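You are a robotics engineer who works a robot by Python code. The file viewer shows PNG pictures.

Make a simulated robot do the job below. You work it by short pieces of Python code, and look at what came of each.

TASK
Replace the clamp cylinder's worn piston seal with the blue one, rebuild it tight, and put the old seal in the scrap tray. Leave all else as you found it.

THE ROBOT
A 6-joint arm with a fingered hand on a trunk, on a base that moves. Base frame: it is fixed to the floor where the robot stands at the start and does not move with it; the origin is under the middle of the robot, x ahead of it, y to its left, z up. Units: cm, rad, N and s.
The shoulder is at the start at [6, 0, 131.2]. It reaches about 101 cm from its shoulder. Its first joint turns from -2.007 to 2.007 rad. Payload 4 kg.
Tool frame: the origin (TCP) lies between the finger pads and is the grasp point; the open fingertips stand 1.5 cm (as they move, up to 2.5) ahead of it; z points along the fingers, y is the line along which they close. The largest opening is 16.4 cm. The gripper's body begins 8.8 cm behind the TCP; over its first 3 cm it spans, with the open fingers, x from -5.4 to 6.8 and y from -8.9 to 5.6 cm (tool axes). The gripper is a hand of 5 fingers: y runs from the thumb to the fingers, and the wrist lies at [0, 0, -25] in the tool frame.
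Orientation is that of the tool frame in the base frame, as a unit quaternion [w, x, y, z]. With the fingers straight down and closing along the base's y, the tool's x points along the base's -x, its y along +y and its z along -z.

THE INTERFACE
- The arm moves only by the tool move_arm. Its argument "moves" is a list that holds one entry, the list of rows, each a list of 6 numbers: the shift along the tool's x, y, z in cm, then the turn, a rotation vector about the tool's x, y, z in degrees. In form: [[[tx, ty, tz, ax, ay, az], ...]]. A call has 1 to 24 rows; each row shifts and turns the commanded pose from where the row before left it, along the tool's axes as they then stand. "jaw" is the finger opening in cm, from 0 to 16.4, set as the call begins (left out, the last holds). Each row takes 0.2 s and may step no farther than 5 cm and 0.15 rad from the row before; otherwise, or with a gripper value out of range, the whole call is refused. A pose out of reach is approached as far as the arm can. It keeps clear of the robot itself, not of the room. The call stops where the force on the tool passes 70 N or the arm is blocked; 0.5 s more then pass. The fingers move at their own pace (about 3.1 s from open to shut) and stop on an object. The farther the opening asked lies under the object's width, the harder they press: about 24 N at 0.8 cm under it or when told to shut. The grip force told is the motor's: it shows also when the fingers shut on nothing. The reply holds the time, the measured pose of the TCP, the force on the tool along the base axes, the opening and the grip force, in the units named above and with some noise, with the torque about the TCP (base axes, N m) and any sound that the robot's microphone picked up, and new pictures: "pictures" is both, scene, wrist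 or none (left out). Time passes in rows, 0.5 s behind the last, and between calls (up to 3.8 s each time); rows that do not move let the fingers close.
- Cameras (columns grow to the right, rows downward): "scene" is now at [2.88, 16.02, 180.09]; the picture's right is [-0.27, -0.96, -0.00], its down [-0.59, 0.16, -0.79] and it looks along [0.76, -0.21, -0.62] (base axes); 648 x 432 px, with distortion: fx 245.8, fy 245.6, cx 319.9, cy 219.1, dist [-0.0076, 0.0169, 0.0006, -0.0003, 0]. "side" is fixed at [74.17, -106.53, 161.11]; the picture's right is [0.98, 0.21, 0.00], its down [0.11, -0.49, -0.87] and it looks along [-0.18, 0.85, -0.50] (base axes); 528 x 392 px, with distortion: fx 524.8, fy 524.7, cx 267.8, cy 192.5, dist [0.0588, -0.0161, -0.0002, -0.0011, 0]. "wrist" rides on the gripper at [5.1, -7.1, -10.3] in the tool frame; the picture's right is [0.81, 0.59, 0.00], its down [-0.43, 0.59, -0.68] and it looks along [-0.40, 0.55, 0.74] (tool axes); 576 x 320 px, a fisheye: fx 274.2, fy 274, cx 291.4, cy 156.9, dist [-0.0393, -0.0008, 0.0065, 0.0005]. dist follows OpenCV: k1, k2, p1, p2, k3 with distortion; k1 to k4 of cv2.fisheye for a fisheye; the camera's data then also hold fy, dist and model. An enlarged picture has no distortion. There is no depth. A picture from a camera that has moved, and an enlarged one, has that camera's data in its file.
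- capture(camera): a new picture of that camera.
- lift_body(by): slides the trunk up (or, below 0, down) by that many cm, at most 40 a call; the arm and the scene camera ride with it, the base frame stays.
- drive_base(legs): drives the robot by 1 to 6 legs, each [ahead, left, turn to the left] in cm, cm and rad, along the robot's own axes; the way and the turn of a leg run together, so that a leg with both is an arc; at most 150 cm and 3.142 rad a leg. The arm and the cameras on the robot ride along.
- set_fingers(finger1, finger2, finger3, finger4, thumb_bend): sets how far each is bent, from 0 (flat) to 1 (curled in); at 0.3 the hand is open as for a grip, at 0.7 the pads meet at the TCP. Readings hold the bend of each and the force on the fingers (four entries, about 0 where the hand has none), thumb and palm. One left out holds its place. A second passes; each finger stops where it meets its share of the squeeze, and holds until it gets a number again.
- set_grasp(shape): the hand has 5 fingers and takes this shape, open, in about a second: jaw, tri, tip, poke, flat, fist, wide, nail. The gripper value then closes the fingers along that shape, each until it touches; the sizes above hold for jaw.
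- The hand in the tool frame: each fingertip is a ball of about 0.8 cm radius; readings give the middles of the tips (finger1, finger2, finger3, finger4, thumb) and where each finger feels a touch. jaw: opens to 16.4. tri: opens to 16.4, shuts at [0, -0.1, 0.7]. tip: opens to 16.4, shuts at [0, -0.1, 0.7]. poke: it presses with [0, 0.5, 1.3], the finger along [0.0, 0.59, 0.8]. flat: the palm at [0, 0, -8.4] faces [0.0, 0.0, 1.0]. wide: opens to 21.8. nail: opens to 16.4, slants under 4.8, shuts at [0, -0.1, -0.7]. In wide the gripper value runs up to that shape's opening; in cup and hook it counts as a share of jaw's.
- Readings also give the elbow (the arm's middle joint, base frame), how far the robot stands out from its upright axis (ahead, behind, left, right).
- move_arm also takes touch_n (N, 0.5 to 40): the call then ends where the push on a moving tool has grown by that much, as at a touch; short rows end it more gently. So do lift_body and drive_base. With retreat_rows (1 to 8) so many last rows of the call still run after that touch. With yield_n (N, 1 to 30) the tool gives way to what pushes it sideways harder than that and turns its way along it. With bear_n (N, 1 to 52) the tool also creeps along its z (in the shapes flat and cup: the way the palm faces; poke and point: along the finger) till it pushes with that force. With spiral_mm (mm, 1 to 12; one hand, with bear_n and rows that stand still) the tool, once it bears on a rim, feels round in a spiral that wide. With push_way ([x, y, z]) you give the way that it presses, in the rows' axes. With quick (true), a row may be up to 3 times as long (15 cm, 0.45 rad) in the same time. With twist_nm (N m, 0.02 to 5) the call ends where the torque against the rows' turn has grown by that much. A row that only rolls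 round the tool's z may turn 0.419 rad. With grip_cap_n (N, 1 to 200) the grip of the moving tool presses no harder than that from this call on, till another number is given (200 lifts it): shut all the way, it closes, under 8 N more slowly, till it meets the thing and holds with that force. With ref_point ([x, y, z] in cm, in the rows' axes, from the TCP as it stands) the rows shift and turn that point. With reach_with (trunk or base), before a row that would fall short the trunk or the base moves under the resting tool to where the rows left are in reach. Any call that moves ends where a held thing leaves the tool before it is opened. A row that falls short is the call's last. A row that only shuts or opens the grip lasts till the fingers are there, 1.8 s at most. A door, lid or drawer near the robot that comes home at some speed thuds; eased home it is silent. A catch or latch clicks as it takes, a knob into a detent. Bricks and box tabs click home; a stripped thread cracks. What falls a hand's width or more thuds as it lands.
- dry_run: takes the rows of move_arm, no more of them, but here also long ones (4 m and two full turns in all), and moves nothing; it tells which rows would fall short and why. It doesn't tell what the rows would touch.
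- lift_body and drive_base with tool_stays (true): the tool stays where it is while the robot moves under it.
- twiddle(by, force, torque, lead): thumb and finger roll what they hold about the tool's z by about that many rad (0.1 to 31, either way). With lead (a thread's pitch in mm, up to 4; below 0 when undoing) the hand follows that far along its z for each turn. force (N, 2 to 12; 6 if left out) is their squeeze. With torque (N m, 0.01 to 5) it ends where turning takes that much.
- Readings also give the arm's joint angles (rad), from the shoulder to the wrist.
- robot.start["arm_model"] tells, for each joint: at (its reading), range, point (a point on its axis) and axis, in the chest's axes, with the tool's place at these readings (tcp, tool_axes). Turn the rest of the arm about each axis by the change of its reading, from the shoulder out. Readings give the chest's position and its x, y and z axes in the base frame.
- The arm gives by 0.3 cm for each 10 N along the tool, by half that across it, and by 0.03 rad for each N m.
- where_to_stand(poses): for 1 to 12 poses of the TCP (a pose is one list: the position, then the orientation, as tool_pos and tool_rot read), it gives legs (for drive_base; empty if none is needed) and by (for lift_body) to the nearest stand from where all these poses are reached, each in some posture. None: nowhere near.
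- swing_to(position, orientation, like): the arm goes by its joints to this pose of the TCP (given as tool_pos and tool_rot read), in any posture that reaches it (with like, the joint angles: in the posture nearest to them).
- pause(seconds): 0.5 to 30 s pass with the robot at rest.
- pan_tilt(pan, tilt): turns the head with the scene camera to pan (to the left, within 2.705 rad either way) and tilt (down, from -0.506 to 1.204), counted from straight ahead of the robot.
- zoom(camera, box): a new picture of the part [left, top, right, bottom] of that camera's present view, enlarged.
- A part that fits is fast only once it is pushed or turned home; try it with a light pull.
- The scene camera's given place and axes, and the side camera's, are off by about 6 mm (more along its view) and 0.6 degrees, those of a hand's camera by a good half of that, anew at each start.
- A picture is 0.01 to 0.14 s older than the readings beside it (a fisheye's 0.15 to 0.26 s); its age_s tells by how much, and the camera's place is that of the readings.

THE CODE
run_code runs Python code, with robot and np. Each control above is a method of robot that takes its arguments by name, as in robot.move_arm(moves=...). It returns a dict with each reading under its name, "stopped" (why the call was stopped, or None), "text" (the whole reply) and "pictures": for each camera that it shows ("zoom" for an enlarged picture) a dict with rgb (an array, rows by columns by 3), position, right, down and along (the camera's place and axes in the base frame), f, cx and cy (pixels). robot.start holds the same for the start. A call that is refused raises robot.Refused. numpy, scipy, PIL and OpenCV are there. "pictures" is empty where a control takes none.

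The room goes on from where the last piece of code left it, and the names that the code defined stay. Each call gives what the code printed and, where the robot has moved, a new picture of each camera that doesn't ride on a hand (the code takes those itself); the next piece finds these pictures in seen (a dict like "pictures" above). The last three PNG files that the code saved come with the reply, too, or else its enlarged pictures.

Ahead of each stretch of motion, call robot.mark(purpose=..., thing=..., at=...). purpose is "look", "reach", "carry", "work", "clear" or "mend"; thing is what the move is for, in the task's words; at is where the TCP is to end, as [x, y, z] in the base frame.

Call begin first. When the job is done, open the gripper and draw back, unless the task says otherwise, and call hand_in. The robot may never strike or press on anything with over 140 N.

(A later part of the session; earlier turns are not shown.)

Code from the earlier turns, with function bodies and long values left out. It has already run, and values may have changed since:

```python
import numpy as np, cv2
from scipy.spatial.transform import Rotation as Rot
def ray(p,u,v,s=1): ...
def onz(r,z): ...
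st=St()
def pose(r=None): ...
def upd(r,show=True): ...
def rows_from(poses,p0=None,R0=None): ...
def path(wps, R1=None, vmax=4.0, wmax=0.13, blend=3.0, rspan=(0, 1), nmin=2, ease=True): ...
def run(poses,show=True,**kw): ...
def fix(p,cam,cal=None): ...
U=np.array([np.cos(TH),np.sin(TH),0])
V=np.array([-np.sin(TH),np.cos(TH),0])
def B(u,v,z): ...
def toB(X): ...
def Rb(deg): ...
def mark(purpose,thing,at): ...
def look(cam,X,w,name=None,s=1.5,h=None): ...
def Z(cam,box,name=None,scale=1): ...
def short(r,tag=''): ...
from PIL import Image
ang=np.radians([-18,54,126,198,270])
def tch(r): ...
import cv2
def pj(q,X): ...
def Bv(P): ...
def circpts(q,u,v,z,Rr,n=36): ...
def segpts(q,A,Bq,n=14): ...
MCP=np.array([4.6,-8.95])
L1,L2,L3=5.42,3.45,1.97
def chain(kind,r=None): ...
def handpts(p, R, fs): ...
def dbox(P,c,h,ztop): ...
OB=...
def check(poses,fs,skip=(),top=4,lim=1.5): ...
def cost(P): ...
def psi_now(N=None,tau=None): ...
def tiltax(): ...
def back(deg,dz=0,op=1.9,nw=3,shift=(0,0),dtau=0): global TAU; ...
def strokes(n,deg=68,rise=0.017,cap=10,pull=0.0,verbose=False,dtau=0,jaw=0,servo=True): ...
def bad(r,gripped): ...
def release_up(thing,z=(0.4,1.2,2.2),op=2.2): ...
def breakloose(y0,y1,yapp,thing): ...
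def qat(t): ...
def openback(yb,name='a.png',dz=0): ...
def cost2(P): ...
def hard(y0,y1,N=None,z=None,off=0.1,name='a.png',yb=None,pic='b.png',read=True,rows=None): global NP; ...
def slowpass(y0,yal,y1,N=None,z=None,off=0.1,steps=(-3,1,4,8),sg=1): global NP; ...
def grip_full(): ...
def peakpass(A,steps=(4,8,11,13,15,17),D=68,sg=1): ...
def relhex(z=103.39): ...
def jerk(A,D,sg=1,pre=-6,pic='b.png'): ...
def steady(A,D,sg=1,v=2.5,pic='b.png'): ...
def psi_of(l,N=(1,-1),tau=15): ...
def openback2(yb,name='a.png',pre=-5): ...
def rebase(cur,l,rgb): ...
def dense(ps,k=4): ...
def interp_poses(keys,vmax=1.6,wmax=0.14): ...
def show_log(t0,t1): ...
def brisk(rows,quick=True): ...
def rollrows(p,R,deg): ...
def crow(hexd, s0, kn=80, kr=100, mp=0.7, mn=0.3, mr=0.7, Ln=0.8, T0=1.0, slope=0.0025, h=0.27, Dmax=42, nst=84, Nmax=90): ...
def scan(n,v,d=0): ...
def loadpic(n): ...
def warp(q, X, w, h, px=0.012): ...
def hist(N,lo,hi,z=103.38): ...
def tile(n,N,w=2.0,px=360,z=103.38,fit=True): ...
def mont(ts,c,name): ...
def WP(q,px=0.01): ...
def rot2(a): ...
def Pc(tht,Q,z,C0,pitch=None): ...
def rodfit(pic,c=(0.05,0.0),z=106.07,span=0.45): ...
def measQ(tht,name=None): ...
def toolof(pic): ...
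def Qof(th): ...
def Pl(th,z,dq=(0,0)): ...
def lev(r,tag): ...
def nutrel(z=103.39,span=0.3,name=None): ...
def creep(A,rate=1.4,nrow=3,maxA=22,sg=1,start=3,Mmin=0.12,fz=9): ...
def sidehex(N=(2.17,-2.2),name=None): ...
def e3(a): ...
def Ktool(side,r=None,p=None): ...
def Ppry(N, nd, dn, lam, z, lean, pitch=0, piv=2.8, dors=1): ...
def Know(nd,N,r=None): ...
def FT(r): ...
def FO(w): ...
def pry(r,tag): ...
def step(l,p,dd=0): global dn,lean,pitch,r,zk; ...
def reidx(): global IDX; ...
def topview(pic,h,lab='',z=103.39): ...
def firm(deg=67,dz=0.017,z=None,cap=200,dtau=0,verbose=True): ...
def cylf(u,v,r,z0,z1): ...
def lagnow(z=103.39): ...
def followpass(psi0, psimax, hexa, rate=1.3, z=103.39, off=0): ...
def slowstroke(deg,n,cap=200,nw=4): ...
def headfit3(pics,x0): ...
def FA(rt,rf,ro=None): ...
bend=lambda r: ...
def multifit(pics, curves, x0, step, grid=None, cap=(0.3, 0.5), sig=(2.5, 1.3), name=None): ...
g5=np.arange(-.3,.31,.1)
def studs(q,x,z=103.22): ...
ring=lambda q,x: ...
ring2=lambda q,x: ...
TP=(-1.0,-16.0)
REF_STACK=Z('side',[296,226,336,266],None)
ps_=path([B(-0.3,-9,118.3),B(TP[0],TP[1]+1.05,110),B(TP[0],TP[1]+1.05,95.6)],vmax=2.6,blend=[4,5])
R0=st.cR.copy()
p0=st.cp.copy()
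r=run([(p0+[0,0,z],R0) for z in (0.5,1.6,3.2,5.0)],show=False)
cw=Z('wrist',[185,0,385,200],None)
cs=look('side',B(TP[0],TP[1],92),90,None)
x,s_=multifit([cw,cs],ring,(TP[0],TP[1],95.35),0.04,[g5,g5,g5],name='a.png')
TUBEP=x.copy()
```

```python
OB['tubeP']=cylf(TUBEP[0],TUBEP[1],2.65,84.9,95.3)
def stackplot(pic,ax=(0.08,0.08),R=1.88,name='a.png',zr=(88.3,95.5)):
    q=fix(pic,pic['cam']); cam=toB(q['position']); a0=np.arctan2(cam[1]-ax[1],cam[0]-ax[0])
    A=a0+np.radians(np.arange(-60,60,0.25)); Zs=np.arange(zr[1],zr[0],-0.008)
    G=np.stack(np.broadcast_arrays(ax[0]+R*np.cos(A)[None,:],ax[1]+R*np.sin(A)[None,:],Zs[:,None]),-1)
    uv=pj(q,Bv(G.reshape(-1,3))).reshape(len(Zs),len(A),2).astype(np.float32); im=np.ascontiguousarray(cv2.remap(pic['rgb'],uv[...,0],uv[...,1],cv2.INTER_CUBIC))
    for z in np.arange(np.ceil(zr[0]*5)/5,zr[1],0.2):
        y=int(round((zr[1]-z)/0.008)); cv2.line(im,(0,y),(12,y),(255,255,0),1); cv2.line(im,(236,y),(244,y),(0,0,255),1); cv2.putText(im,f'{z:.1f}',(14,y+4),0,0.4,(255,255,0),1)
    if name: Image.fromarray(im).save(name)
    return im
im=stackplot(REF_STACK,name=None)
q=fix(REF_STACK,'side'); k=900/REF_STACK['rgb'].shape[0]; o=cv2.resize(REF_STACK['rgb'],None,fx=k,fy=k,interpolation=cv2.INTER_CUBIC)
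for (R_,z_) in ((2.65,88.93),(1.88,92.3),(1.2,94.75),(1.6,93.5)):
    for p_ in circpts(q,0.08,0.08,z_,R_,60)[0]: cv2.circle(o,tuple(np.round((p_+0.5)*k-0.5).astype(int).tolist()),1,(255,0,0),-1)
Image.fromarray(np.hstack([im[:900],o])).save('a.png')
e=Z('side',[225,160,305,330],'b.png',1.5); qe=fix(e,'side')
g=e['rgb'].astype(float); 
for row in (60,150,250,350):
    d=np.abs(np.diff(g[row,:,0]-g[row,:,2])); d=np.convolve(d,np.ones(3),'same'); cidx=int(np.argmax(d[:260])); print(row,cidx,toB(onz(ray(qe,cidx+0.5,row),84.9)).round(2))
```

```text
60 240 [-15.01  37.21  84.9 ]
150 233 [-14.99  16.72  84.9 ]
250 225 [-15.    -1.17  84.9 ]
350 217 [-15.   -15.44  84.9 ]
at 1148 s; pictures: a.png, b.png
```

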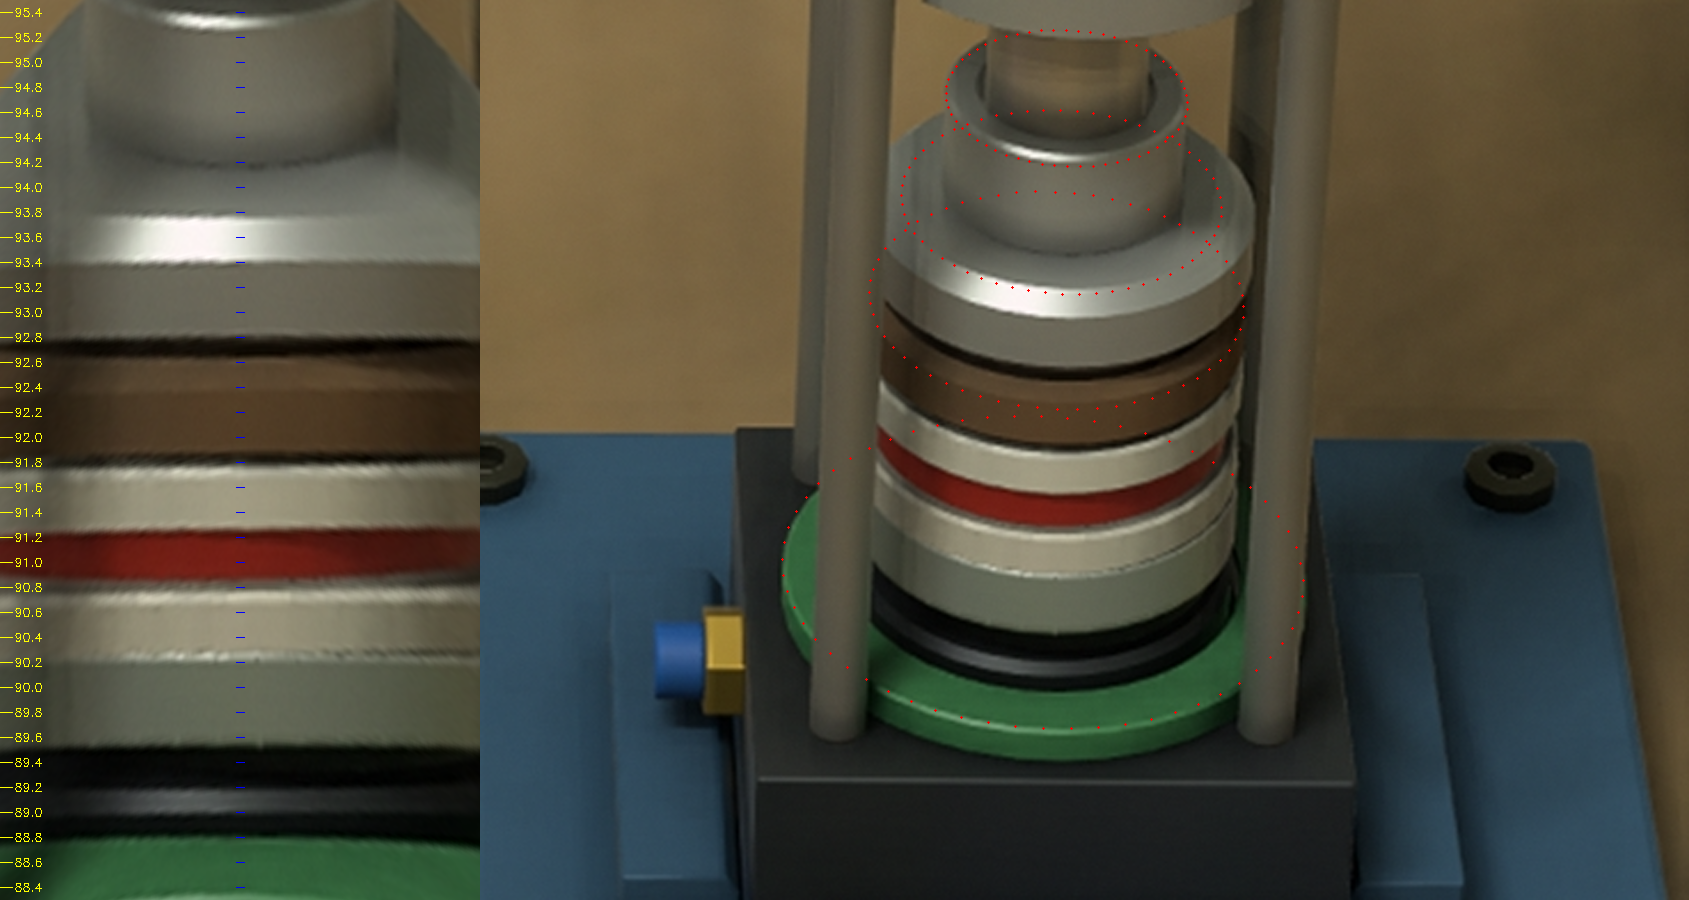

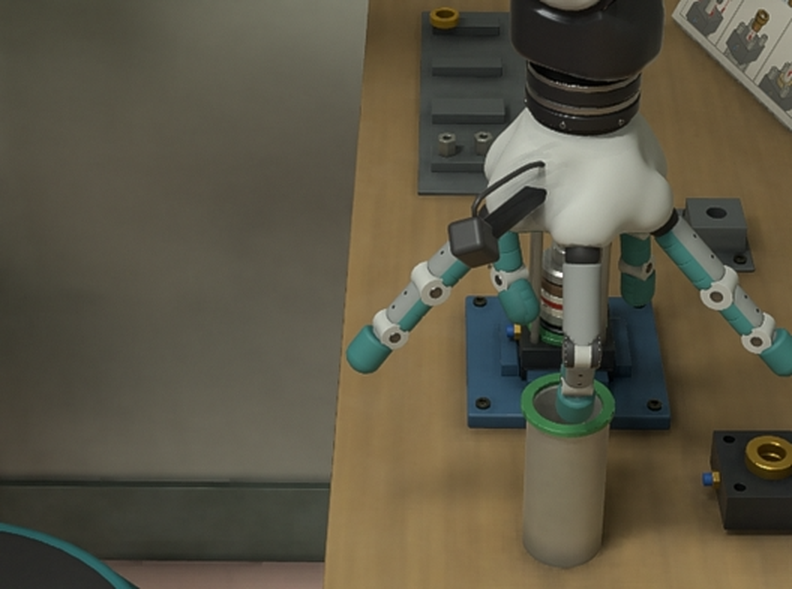

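```python
AX=np.array([0.08,0.08])
OB['rod']=cylf(AX[0],AX[1],0.8,88.5,106.07); OB['stack']=cylf(AX[0],AX[1],1.88,88.5,93.6); OB['collar']=cylf(AX[0],AX[1],1.2,93,94.85)
OB['cap']=lambda P:dbox(P,(0,0),(3.0,3.0),88.55); OB['port']=lambda P:dbox(P,(-3.7,0),(0.8,0.55),88.1)
OB['bench']=lambda P:dbox(P,(35,0),(50,80),84.9)
for su in (1,-1):
    for sv_ in (1,-1): OB[f'tie{su:+d}{sv_:+d}']=cylf(AX[0]+2.16*su,AX[1]+2.16*sv_,0.3,88.5,103.22)
def Rtilt(th,yaw=0,roll=0):
    return Rot.from_rotvec([0,0,np.radians(yaw)]).as_matrix()@Rot.from_rotvec(-np.radians(th)*V).as_matrix()@Rb(-18+roll)
def Ppin(X,th,rc=2.5,yaw=0):
    R=Rtilt(th,yaw); d=rc*np.cos(np.radians(72)); c=np.array([d*np.cos(ang[0]),d*np.sin(ang[0]),0.7]); return B(*X)-R@c,R
def F2(rt,rf=None): o=chain('out'); return [o,chain('tip',rt if rf is None else rf),o,o,chain('tip',rt)]
def palmclr(p,R,Rp=5.6):
    out=[]
    for (u,v,rad,zt) in [(AX[0],AX[1],0.8,106.07)]+[(AX[0]-2.16,AX[1]+s*2.16,0.3,103.22) for s in (1,-1)]:
        a=np.linspace(0,2*np.pi,16,endpoint=False); zz=np.arange(zt,96,-0.2); P=Bv(np.array([[u+rad*np.cos(t),v+rad*np.sin(t),z] for t in a for z in zz])); T=(P-p)@R
        dr=np.hypot(T[:,0],T[:,1])-Rp; dz=np.maximum(T[:,2]+8.8,-13.5-T[:,2]); out.append(np.where((dr<0)&(dz<0),np.maximum(dr,dz),np.hypot(np.maximum(dr,0),np.maximum(dz,0))).min())
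    return np.round(out,2)
print(np.round([Rtilt(44)[:,2]@U,Rtilt(44)[:,2]@V,Rtilt(44)[2,2]],2))
for th in (40,42,44,46):
    P_=Ppin((*AX,92.45),th); print(th,'palm',palmclr(*P_)); check([P_],F2(2.5),skip=('stack',),top=8); check([P_],F2(5.0),top=6)
```

```text
[ 0.69 -0.   -0.72]
40 palm [ 0.43 -0.33 -0.33]
  clear: [('tie-1+1', -0.37, 'palm', 0), ('tie-1-1', -0.37, 'palm', 0), ('collar', 0.48, 'f2', 0), ('rod', 0.76, 'f2', 0), ('bench', 0.96, 'f1', 0), ('tie+1+1', 1.05, 'f2', 0), ('tie+1-1', 1.05, 'f5', 0)]
  clear: [('tie-1+1', -0.37, 'palm', 0), ('tie-1-1', -0.37, 'palm', 0), ('bench', 0.96, 'f1', 0), ('rod', 1.16, 'palm', 0), ('tie+1+1', 1.34, 'f3', 0), ('tie+1-1', 1.34, 'f4', 0)]
42 palm [ 0.83 -0.15 -0.15]
  clear: [('tie-1+1', -0.21, 'f3', 0), ('tie-1-1', -0.21, 'f4', 0), ('collar', 0.48, 'f2', 0), ('bench', 0.64, 'f1', 0), ('rod', 0.76, 'f2', 0), ('tie+1+1', 1.05, 'f2', 0), ('tie+1-1', 1.05, 'f5', 0)]
  clear: [('tie-1+1', -0.21, 'f3', 0), ('tie-1-1', -0.21, 'f4', 0), ('bench', 0.64, 'f1', 0), ('tie+1+1', 1.47, 'f3', 0), ('tie+1-1', 1.47, 'f4', 0)]
44 palm [1.22 0.04 0.04]
  clear: [('tie-1+1', -0.1, 'f3', 0), ('tie-1-1', -0.1, 'f4', 0), ('bench', 0.32, 'f1', 0), ('collar', 0.48, 'f5', 0), ('rod', 0.76, 'f5', 0), ('tie+1+1', 1.05, 'f2', 0), ('tie+1-1', 1.05, 'f5', 0)]
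  clear: [('tie-1+1', -0.1, 'f3', 0), ('tie-1-1', -0.1, 'f4', 0), ('bench', 0.32, 'f1', 0)]
46 palm [1.61 0.27 0.27]
  clear: [('bench', 0.02, 'f1', 0), ('tie-1+1', 0.1, 'f3', 0), ('tie-1-1', 0.1, 'f4', 0), ('collar', 0.48, 'f2', 0), ('rod', 0.76, 'f2', 0), ('tie+1+1', 1.05, 'f2', 0), ('tie+1-1', 1.05, 'f5', 0), ('plate', 1.31, 'f1', 0)]
  clear: [('bench', 0.02, 'f1', 0), ('tie-1+1', 0.1, 'f3', 0), ('tie-1-1', 0.1, 'f4', 0), ('plate', 1.31, 'f1', 0)]
at 1148 s; pictures: none, as the robot has not moved
```

```python
print(st.r['fingertips'])
_chain=chain
def chain(kind,r=None):
    if kind=='out': T=np.array([11.9,-1.12]); e=T-MCP; e/=np.linalg.norm(e); return [MCP,MCP+e*L1,MCP+e*(L1+L2),T]
    return _chain(kind,r)
TH=45
PF=Ppin((AX[0]-0.2,AX[1],92.5),TH); print(toB(PF[0]),palmclr(*PF)); check([PF],F2(2.5),skip=('stack',),top=6)
PRE=Ppin((AX[0]-3.2,AX[1],96.0),TH)
ps_=path([st.cp+[0,0,4]-3*U,B(-10,-5,105),B(-7,0.08,101.5),PRE[0]],PRE[1],vmax=3.5,blend=[3,4,3],rspan=(0.1,0.8)); print(len(ps_))
D=dense(ps_,2); check(D,F2(5.0),top=6); print(np.min([palmclr(*p) for p in D[-8:]],0))
d=robot.dry_run(moves=[rows_from(ps_+[PF])]); print(d['text'])
```

```text
[[11.34, -3.61, -1.17], [2.37, 3.26, 0.68], [-4.49, 6.13, 1.32], [-11.34, -3.63, -1.06], [0.01, -5.15, 0.55]]
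[-0.069  0.08  93.541] [1.61 0.32 0.32]
  clear: [('tie-1+1', 0.13, 'f3', 0), ('tie-1-1', 0.13, 'f4', 0), ('bench', 0.2, 'f1', 0), ('collar', 0.47, 'f5', 0), ('rod', 0.77, 'f5', 0), ('tie+1+1', 1.25, 'f2', 0)]
12
  clear: [('rod', 0.95, 'f3', 8)]
[4.75 4.92 4.92]
would fall short: row 7, 8, 9, 11, 13 (row 7: joint 6 at its end (1 is at the shoulder); short by 2.6 cm and 0.122 rad; another posture of the arm reaches the last pose; with reach_with the robot looks for a place from which the rows are in reach)
fingertips at the last pose, as now bent (base frame): [[54.2, -11.6, 85.9], [62.1, -6.1, 92.1], [67.5, -4.5, 96.9], [70.5, -15.5, 101.1], [63.5, -14.7, 91.9]]
at 1148 s; pictures: scene, side
```

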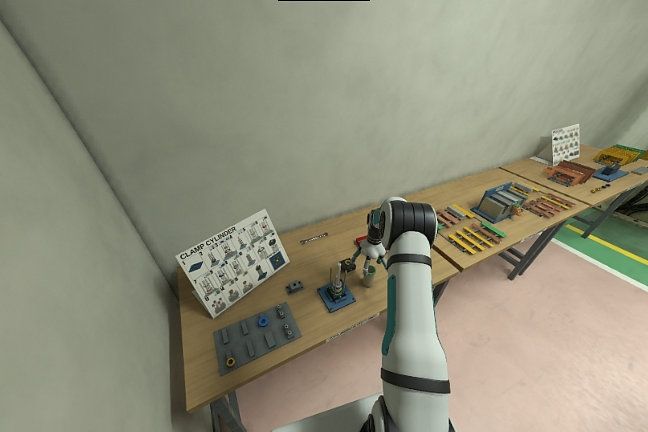

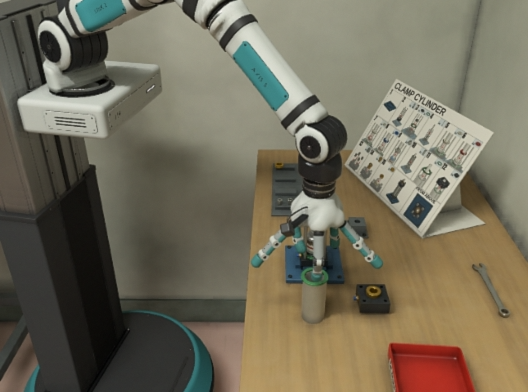

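```python
AM=robot.start['arm_model']; print(AM)
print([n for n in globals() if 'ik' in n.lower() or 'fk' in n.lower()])
```

```text
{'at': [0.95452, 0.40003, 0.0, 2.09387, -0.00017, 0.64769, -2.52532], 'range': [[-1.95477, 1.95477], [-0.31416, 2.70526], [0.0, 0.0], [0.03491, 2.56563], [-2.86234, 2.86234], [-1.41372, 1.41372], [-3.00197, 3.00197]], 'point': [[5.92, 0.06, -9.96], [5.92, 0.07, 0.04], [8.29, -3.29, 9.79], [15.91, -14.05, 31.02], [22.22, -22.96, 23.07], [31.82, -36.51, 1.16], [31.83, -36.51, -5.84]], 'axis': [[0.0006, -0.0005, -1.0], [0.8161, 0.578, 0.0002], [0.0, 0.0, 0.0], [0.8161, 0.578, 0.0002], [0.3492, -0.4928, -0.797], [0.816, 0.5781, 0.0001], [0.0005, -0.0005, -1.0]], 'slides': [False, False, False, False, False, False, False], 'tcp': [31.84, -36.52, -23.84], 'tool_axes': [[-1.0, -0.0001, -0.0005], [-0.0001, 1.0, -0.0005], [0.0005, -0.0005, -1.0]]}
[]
at 1148 s; pictures: none, as the robot has not moved
```

```python
from scipy.optimize import least_squares
JA=np.array(AM['at']); JP=np.array(AM['point']); JX=np.array(AM['axis']); JR=np.array(AM['range']); IJ=[0,1,3,4,5,6]
def afk(q,chest,pts=False):
    Rm=np.eye(3); t=np.zeros(3); P=[]
    for j in IJ:
        P.append(Rm@JP[j]+t+chest)
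        Rj=Rot.from_rotvec(JX[j]/np.linalg.norm(JX[j])*(q[j]-JA[j])).as_matrix(); t=t+Rm@(JP[j]-Rj@JP[j]); Rm=Rm@Rj
    out=(Rm@np.array(AM['tcp'])+t+chest,Rm@np.array(AM['tool_axes']).T)
    return out+(np.array(P),) if pts else out
def aik(p,R,q0,chest):
    def f(x):
        q=np.zeros(7); q[IJ]=x; pp,RR=afk(q,chest); return np.r_[(pp-p)/20,Rot.from_matrix(RR@R.T).as_rotvec()]
    o=least_squares(f,np.array(q0)[IJ],method='lm'); q=np.zeros(7); q[IJ]=o.x; return q,np.abs(o.fun).max()
ch=np.array(st.r['chest position']); qn=np.array(st.r['joint angles']); print(afk(qn,ch)[0],pose()[0],Rot.from_matrix(afk(qn,ch)[1]@pose()[1].T).as_rotvec())
def joints(ps,q0,chest):
    Q=[]; q=q0
    for p,R in ps:
        q,e=aik(p,R,q,chest); Q.append(q if e<1e-3 else q*np.nan)
        if e>=1e-3: q=Q[-2] if len(Q)>1 and not np.isnan(Q[-2][0]) else q0
    return np.array(Q)
def seq(keys):
    cp_,cR_=st.cp.copy(),st.cR.copy(); out=interp_poses(keys,vmax=3,wmax=0.08); st.cp,st.cR=cp_,cR_; return out
K=[Ppin((-3,0,108),0),Ppin((0,0,108),20),Ppin((0,0,103),45),Ppin((0,0,92.5),45),Ppin((0,0,108),45),Ppin((-7.5,32.5,95),45),Ppin((-7.5,32.5,87),45),Ppin((1.5,32.6,90),5),Ppin((1.5,32.6,86.7),5)]
for dz in (0,-20,-30,-40):
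    c_=ch+[0,0,dz]; q=qn.copy()
    for k in np.linspace(0,dz,8): q,e=aik(st.cp,st.cR,q,ch+[0,0,k])
    print('dz',dz); cp_,cR_=st.cp.copy(),st.cR.copy()
    for kk in K:
        S=interp_poses([kk],vmax=3,wmax=0.08); Q=joints(S,q,c_); dq=np.abs(np.diff(np.vstack([q,Q]),axis=0)).max(); q=Q[-1]; st.cp,st.cR=kk
        print('   ',toB(kk[0]).round(0),q[IJ].round(2),'maxstep',round(dq,2),'LIM' if ((Q<JR[:,0]-1e-6)|(Q>JR[:,1]+1e-6)).any() else '')
        if np.isnan(q[0]): break
    st.cp,st.cR=cp_,cR_
```

```text
[ 65.143 -24.795  99.266] [ 65.16 -24.84  98.99] [ 0.    -0.001 -0.   ]
dz 0
    [ -2.   0. 109.] [ 0.19  0.61  1.7   0.    0.83 -1.64] maxstep 0.09 
    [  0.   0. 109.] [ 0.23  0.52  1.9   0.35  0.43 -1.98] maxstep 0.11 
    [  0.   0. 104.] [ 0.32  0.61  2.15  2.29  0.49 -4.  ] maxstep 0.5 LIM
    [ 0.  0. 94.] [ 0.32  0.9   2.04  2.49  0.62 -4.22] maxstep 0.08 LIM
    [  0.   0. 109.] [ 0.32  0.48  2.18  2.12  0.43 -3.8 ] maxstep 0.11 LIM
    [-7. 32. 96.] [-0.58  0.76  2.38  3.52  0.78 -4.4 ] maxstep 0.17 LIM
    [-7. 32. 88.] [-0.58  1.02  2.24  3.48  0.9  -4.34] maxstep 0.09 LIM
    [ 2. 33. 91.] [-0.41  0.96  1.64  6.24  0.46 -7.29] maxstep 1.16 LIM
    [ 2. 33. 87.] [-0.41  1.04  1.6   6.24  0.42 -7.29] maxstep 0.04 LIM
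dz -20
    [ -2.   0. 109.] [ 0.19  0.37  1.53  0.    1.25 -1.64] maxstep 0.09 
    [  0.   0. 109.] [ 0.23  0.23  1.75  0.19  0.86 -1.79] maxstep 0.08 
    [  0.   0. 104.] [ 0.32  0.15  2.14  1.23  0.38 -2.85] maxstep 0.32 
    [ 0.  0. 94.] [ 0.32  0.37  2.19  1.9   0.38 -3.56] maxstep 0.18 LIM
    [  0.   0. 109.] [ 0.32  0.07  2.1   0.97  0.44 -2.57] maxstep 0.18 LIM
    [-7. 32. 96.] [-0.58  0.08  2.51  4.09  0.33 -5.04] maxstep 0.85 LIM
    [-7. 32. 88.] [-0.58  0.34  2.5   3.7   0.52 -4.62] maxstep 0.19 LIM
    [ 2. 33. 91.] [-0.41  0.56  1.72  6.26  0.78 -7.31] maxstep 0.86 LIM
    [ 2. 33. 87.] [-0.41  0.62  1.73  6.26  0.71 -7.31] maxstep 0.03 LIM
dz -30
    [ -2.   0. 109.] [ 0.19  0.34  1.32  0.    1.48 -1.64] maxstep 0.09 LIM
    [  0.   0. 109.] [ 0.23  0.18  1.56  0.16  1.09 -1.74] maxstep 0.08 
    [  0.   0. 104.] [ 0.32  0.01  2.03  0.78  0.52 -2.36] maxstep 0.19 
    [ 0.  0. 94.] [ 0.32  0.16  2.15  1.26  0.38 -2.88] maxstep 0.16 
    [  0.   0. 109.] [ 0.32 -0.04  1.95  0.66  0.62 -2.2 ] maxstep 0.16 
    [-7. 32. 96.] [-0.58 -0.18  2.45 -1.14  0.29  0.14] maxstep 0.38 
    [-7. 32. 88.] [-0.58  0.02  2.51 -2.02  0.29  1.06] maxstep 0.33 
    [ 2. 33. 91.] [-0.41  0.42  1.65 -0.02  0.98 -1.03] maxstep 0.6 
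    [ 2. 33. 87.] [-0.41  0.46  1.68 -0.02  0.91 -1.03] maxstep 0.04 
dz -40
    [ -2.   0. 109.] [ 0.19  0.38  1.    0.    1.75 -1.64] maxstep 0.09 LIM
    [  0.   0. 109.] [ 0.23  0.19  1.3   0.15  1.34 -1.7 ] maxstep 0.08 LIM
    [  0.   0. 104.] [ 0.32 -0.06  1.85  0.57  0.72 -2.09] maxstep 0.11 
    [ 0.  0. 94.] [ 0.32  0.01  2.04  0.8   0.52 -2.38] maxstep 0.09 
    [  0.   0. 109.] [ 0.32 -0.07  1.74  0.5   0.83 -2.  ] maxstep 0.09 
    [-7. 32. 96.] [-0.58 -0.33  2.3  -0.58  0.49 -0.45] maxstep 0.2 LIM
    [-7. 32. 88.] [-0.58 -0.22  2.42 -0.97  0.32 -0.04] maxstep 0.18 
    [ 2. 33. 91.] [-0.41  0.34  1.52 -0.02  1.2  -1.04] maxstep 0.32 
    [ 2. 33. 87.] [-0.41  0.36  1.57 -0.02  1.13 -1.04] maxstep 0.04
at 1148 s; pictures: none, as the robot has not moved
```

```python
def Pv(X,th,rc=2.5): return Ppin(X,th,rc,yaw=-90)
print(np.round([Rtilt(45,-90)[:,2]@U,Rtilt(45,-90)[:,2]@V],2))
def palmclr(p,R,Rp=5.6):
    out=[]
    for (u,v,rad,zt) in [(AX[0],AX[1],0.8,106.07)]+[(AX[0]+s*2.16,AX[1]+2.16,0.3,103.22) for s in (1,-1)]:
        a=np.linspace(0,2*np.pi,12,endpoint=False); zz=np.arange(zt,98,-0.25); P=Bv(np.array([[u+rad*np.cos(t),v+rad*np.sin(t),z] for t in a for z in zz])); T=(P-p)@R
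        dr=np.hypot(T[:,0],T[:,1])-Rp; dz=np.maximum(T[:,2]+np.where(np.hypot(T[:,0],T[:,1])<4.2,8.4,8.8),-13.5-T[:,2]); out.append(np.where((dr<0)&(dz<0),np.maximum(dr,dz),np.hypot(np.maximum(dr,0),np.maximum(dz,0))).min())
    return np.round(out,2)
K=[Pv((0,-3,110),0),Pv((0,5,108),30),Pv((0,3,97),45),Pv((0,0,92.5),45),Pv((0,0,98),45),Pv((0,0,104),8),Ppin((-6,32.5,90),5),Ppin((1.5,32.6,86.7),5)]
q=qn.copy(); cp_,cR_=st.cp.copy(),st.cR.copy()
for kk in K:
    S=interp_poses([kk],vmax=3,wmax=0.08); Q=joints(S,q,ch); dq=np.abs(np.diff(np.vstack([q,Q]),axis=0)).max(); q=Q[-1]; st.cp,st.cR=kk
    print('   ',toB(kk[0]).round(0),q[IJ].round(2),'maxstep',round(dq,2),'LIM' if ((Q<JR[:,0]-1e-6)|(Q>JR[:,1]+1e-6)).any() else '',[toB(x).round(0) for x in afk(q,ch,True)[2][2:5]])
st.cp,st.cR=cp_,cR_
print('tilt needed along the rod')
for z in (92.5,93,94,95,96,97,98,99,100,102):
    ok=[]
    for th in range(0,50,3):
        P_=Pv((*AX,z),th); P,rad,lab=handpts(*P_,F2(2.5)); m=np.array([l!='palm' for l in lab])
        d=min((OB[k](P)-rad)[m].min() for k in OB if k.startswith('tie') or k in('rod','bench','plate'))
        ok.append(f'{min(d,palmclr(*P_).min()):5.1f}')
    print(z,' '.join(ok))
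```

```text
[ 0.   -0.71]
    [ -0.  -4. 111.] [ 0.23  0.66  1.55  0.    0.93 -0.12] maxstep 0.09  [array([-32.,  11., 157.]), array([-20.,   5., 152.]), array([ -0.,  -4., 136.])]
    [  0.   5. 109.] [-0.13  0.62  1.77 -0.72  0.85  0.76] maxstep 0.14  [array([-30.,  19., 158.]), array([-19.,  19., 151.]), array([  0.,  17., 131.])]
    [-0.  3. 98.] [-0.19  0.94  1.69 -1.12  0.9   1.21] maxstep 0.12  [array([-23.,  21., 149.]), array([-14.,  21., 140.]), array([  0.,  21., 116.])]
    [-0. -0. 94.] [-0.14  1.05  1.63 -1.19  0.86  1.25] maxstep 0.05  [array([-22.,  19., 146.]), array([-12.,  18., 136.]), array([  0.,  18., 111.])]
    [-0. -0. 99.] [-0.14  0.92  1.7  -1.15  0.89  1.18] maxstep 0.07  [array([-24.,  19., 150.]), array([-14.,  18., 140.]), array([  0.,  18., 117.])]
    [  0.  -1. 105.] [ 0.13  0.71  1.66 -0.2   0.74  0.13] maxstep 0.13  [array([-30.,  13., 156.]), array([-18.,   9., 149.]), array([ -0.,   3., 130.])]
    [-5. 32. 91.] [-0.44  0.85  1.9  -0.07  0.3  -0.95] maxstep 0.07  [array([-26.,  28., 152.]), array([-18.,  30., 141.]), array([ -7.,  32., 116.])]
    [ 2. 33. 87.] [-0.41  1.04  1.6  -0.04  0.42 -1.01] maxstep 0.11  [array([-22.,  28., 146.]), array([-13.,  30., 136.]), array([  0.,  33., 112.])]
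tilt needed along the rod
92.5  -3.9  -3.8  -3.9  -3.7  -3.2  -2.6  -2.5  -2.5  -2.2  -1.7  -1.4  -1.2  -1.0  -0.4  -0.2   0.0  -0.3
93  -3.4  -3.3  -3.4  -3.3  -2.9  -2.5  -2.5  -2.5  -2.2  -1.7  -1.1  -0.8  -0.6  -0.4  -0.2   0.0   0.2
94  -2.5  -2.5  -2.5  -2.5  -2.5  -2.5  -2.5  -2.5  -2.2  -1.7  -1.1  -0.6  -0.2   0.2   0.2   0.2   0.3
95  -2.0  -2.0  -2.0  -2.0  -1.9  -1.8  -1.7  -1.5  -1.3  -1.1  -0.9  -0.2   0.1   0.4   0.6   0.6   0.6
96  -1.0  -1.0  -1.0  -1.0  -0.9  -0.8  -0.7  -0.6  -0.4  -0.2  -0.0   0.2   0.6   0.6   0.6   0.6   0.6
97   0.0   0.0  -0.0   0.0   0.1   0.1   0.2   0.3   0.5   0.7   0.7   0.7   0.6   0.6   0.6   0.6   0.6
98   0.8   0.8   0.8   0.8   0.8   0.8   0.8   0.8   0.8   0.7   0.7   0.7   0.6   0.6   0.6   0.6   0.6
99   0.8   0.8   0.8   0.8   0.8   0.8   0.8   0.8   0.8   0.7   0.7   0.7   0.6   0.6   0.6   0.6   0.6
100   0.8   0.8   0.8   0.8   0.8   0.8   0.8   0.8   0.8   0.7   0.7   0.7   0.6   0.6   0.6   0.6   0.6
102   0.8   0.8   0.8   0.8   0.8   0.8   0.8   0.8   0.8   0.7   0.7   0.7   0.6   0.6   0.6   0.6   0.6
at 1148 s; pictures: none, as the robot has not moved
```

```python
PRE=Pv((AX[0],AX[1]+2.6,95.6),45)
ps_=path([st.cp+[0,0,9]+2*V,B(0,-2,111.5),B(0.08,5.5,108),PRE[0]],PRE[1],vmax=3.5,blend=[5,4,4],rspan=(0.08,0.85),wmax=0.14); print(len(ps_))
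D=dense(ps_,2); check(D,F2(5.0),top=6); print(np.min([palmclr(*p) for p in D[-14:]],0))
d=robot.dry_run(moves=[rows_from(ps_)]); print(d['text'])
```

```text
21
  clear: [('rod', 1.45, 'f2', 17)]
[4.08 4.21 4.21]
every row is in reach
fingertips at the last pose, as now bent (base frame): [[61.1, 1.7, 89.0], [66.5, -6.2, 95.2], [68.2, -11.7, 100.0], [57.2, -14.6, 104.2], [57.9, -7.6, 95.1]]
at 1148 s; pictures: scene, side
```

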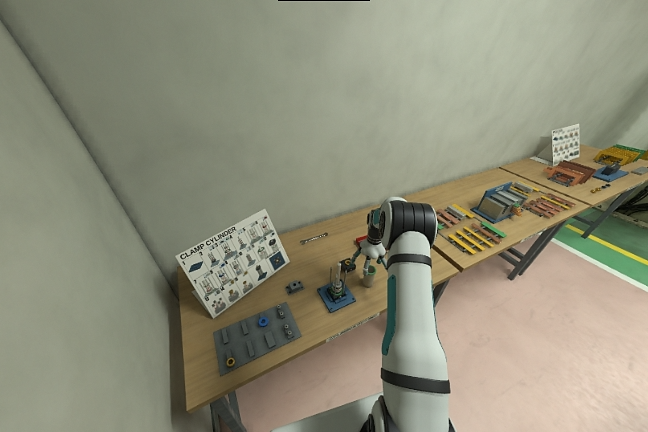

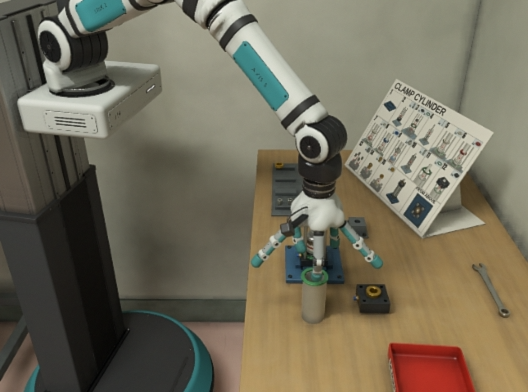

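```python
PF=Pv((AX[0],AX[1]+0.2,92.5),45)
mark('reach','worn piston seal with the upper piston half',PF[0])
r=run(ps_,show=False); short(r); print(r['fingertips']); p,R=pose(); print('cmd',toB(st.cp).round(2),'rot err',Rot.from_matrix(R@st.cR.T).as_rotvec(degrees=True))
cw=Z('wrist',[195,10,395,210],None); cs=Z('side',[290,216,342,266],None)
def stk(q,x): return [circpts(q,x[0],x[1],94.85+x[2],1.2,40)[:2],circpts(q,x[0],x[1],93.6+x[2],1.62,40)[:2],circpts(q,x[0],x[1],93.4+x[2],1.86,40)[:2]]
print(multifit([cw,cs],stk,(0.08,0.08,0),0.04,[g5,g5,g5],name='a.png'),toB(toolof(cw)[0]))
b=Z('side',[270,150,380,290],'b.png',1.6)
```

```text
t=1153.5 B=[ 0.16  2.69 96.67] F=[0.1, -0.6, 0.6] Mz=0.0 w=9.98 g=0.1 ff=[0.0, 0.1, 0.0] 
[[11.34, -3.61, -1.17], [3.05, 4.08, 0.76], [-6.84, 9.38, -1.02], [-11.34, -3.63, -1.06], [-0.04, -4.89, 0.69]]
cmd [ 0.08  2.63 96.64] rot err [-0.133  0.065  0.067]
(array([ 0.098,  0.459, -0.316]), np.float64(0.268)) [ 0.135  2.528 96.607]
at 1154 s; pictures: scene, side, a.png, b.png
```

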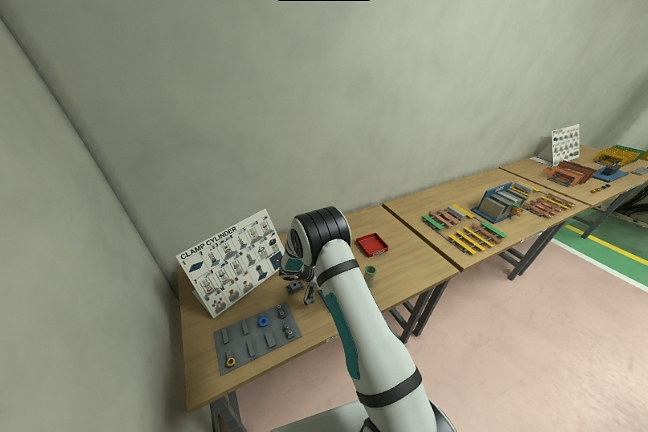

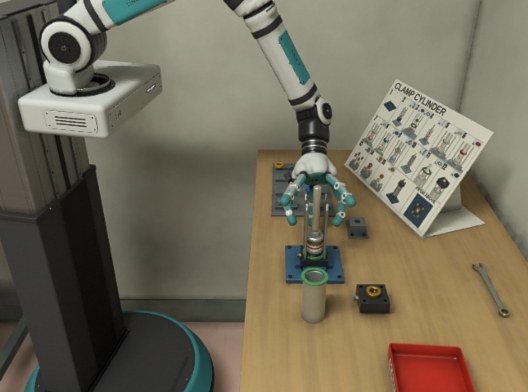

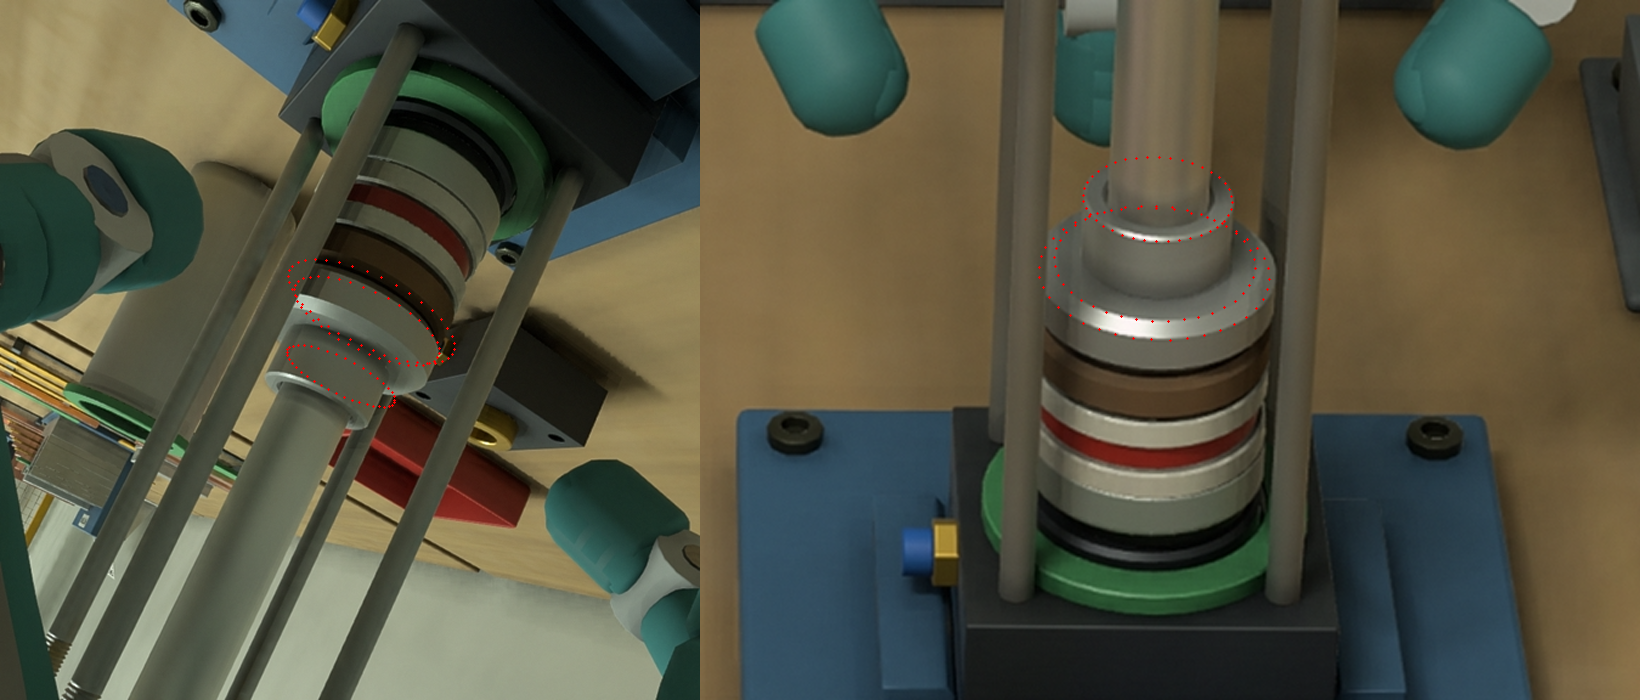

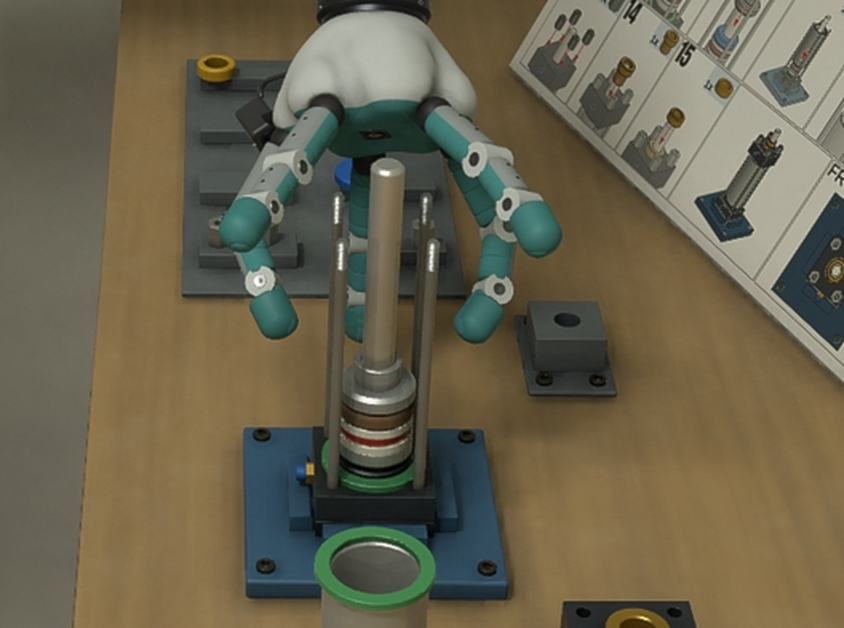

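```python
def near(q,u,v,z,R_,span=55,n=24):
    cam=toB(q['position']); a0=np.arctan2(cam[1]-v,cam[0]-u); a=a0+np.radians(np.linspace(-span,span,n+1)); Vv=pj(q,Bv(np.c_[u+R_*np.cos(a),v+R_*np.sin(a),np.full(n+1,z)]))
    e=np.diff(Vv,axis=0); return (Vv[1:]+Vv[:-1])/2,np.c_[-e[:,1],e[:,0]]/np.linalg.norm(e,axis=1)[:,None]
def sil(q,u,v,R_,z0,z1,n=20):
    cam=toB(q['position']); d=np.hypot(cam[0]-u,cam[1]-v); a0=np.arctan2(cam[1]-v,cam[0]-u); L=[]
    for s in (1,-1):
        a=a0+s*np.arccos(R_/d); L.append(segpts(q,np.array([u+R_*np.cos(a),v+R_*np.sin(a),z0]),np.array([u+R_*np.cos(a),v+R_*np.sin(a),z1]),n))
    return L
def stk2(q,x): return [near(q,x[0],x[1],z+x[2],R_) for z,R_ in ((89.5,1.86),(90.8,1.8),(91.27,1.86),(91.8,1.87),(92.7,1.86))]+sil(q,x[0],x[1],0.8,96,99)
print(multifit([cw,cs],stk2,(0.08,0.08,0),0.04,[g5,g5,g5],name='a.png'))
print('wrist only',multifit([cw],lambda q,x:stk2(q,(0.1,x[0],x[1])),(0.08,0),0.04,[g5,g5]))
Image.fromarray(np.hstack([stackplot(cw,name=None),stackplot(cs,name=None)])).save('b.png')
```

```text
(array([ 0.052, -0.233,  0.239]), np.float64(0.464))
wrist only (array([-0.275,  0.235]), np.float64(0.458))
at 1154 s; pictures: a.png, b.png
```

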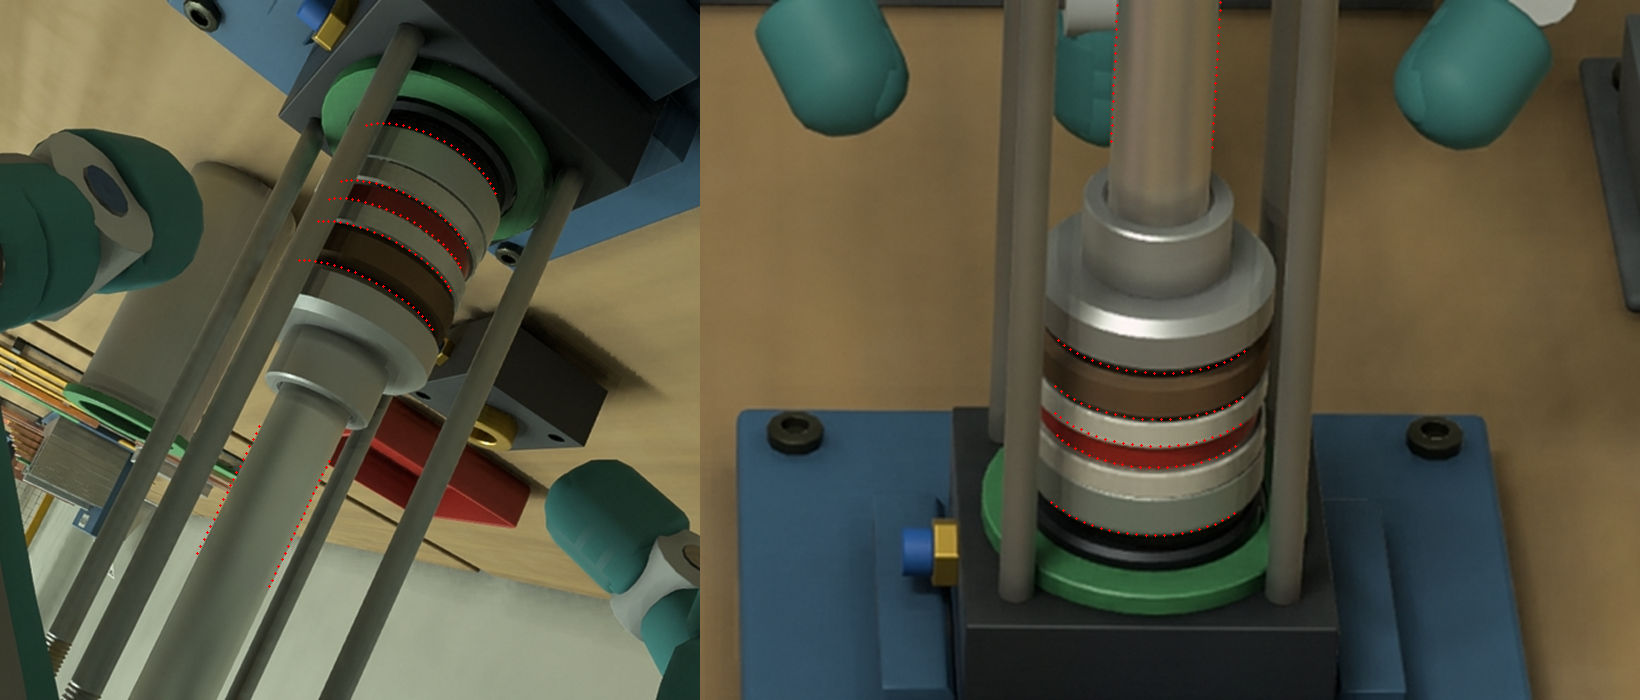

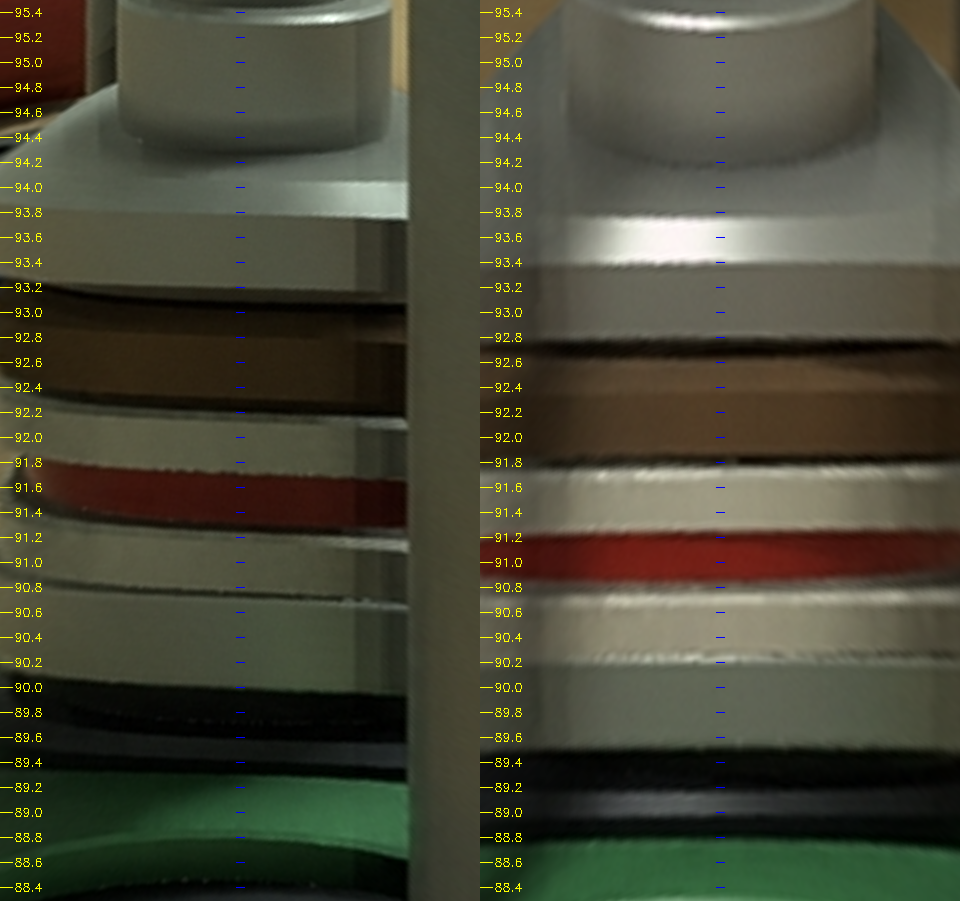

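```python
PF=Pv((0.02,0.05,92.72),45); check([PF],F2(4.9),top=6); print(palmclr(*PF))
ps_=path([PF[0]],None,vmax=0.9)
r=run(ps_,touch_n=2.2,grip_cap_n=16,show=False); short(r); tch(r); print(r['fingertips'])
cw=Z('wrist',[195,40,395,240],None); cs=Z('side',[290,216,342,266],None)
print(multifit([cw,cs],stk2,(0.05,-0.1,0.2),0.04,[g5,g5,g5],name='a.png'),toB(toolof(cw)[0]),toB(st.cp))
b=Z('side',[280,165,360,280],'b.png',1.6)
```

```text
clear: [('tie+1+1', -0.06, 'f3', 0), ('tie-1+1', 0.04, 'f4', 0), ('bench', 0.42, 'f1', 0)]
[1.39 0.31 0.31]
 t=1155.7 B=[ 0.11 -0.05 93.82] F=[-0.7, 1.9, 0.8] Mz=-0.03 w=9.98 g=1.7 ff=[0.1, 1.2, 0.1] 
      |3: F1.2 r11.61 l0.02 z-1.02 (in6.48 lat0.90 dn-6.75) |4: F1.6 r11.91 l-0.05 z-1.06 (in6.83 lat-0.73 dn-6.69)
[[11.34, -3.61, -1.17], [3.05, 4.08, 0.76], [-6.84, 9.38, -1.02], [-11.34, -3.63, -1.06], [-0.04, -4.89, 0.69]]
(array([ 0.052, -0.211,  0.152]), np.float64(0.46)) [ 0.051 -0.038 93.777] [ 0.02  -0.001 93.761]
at 1156 s; pictures: scene, side, a.png, b.png
```

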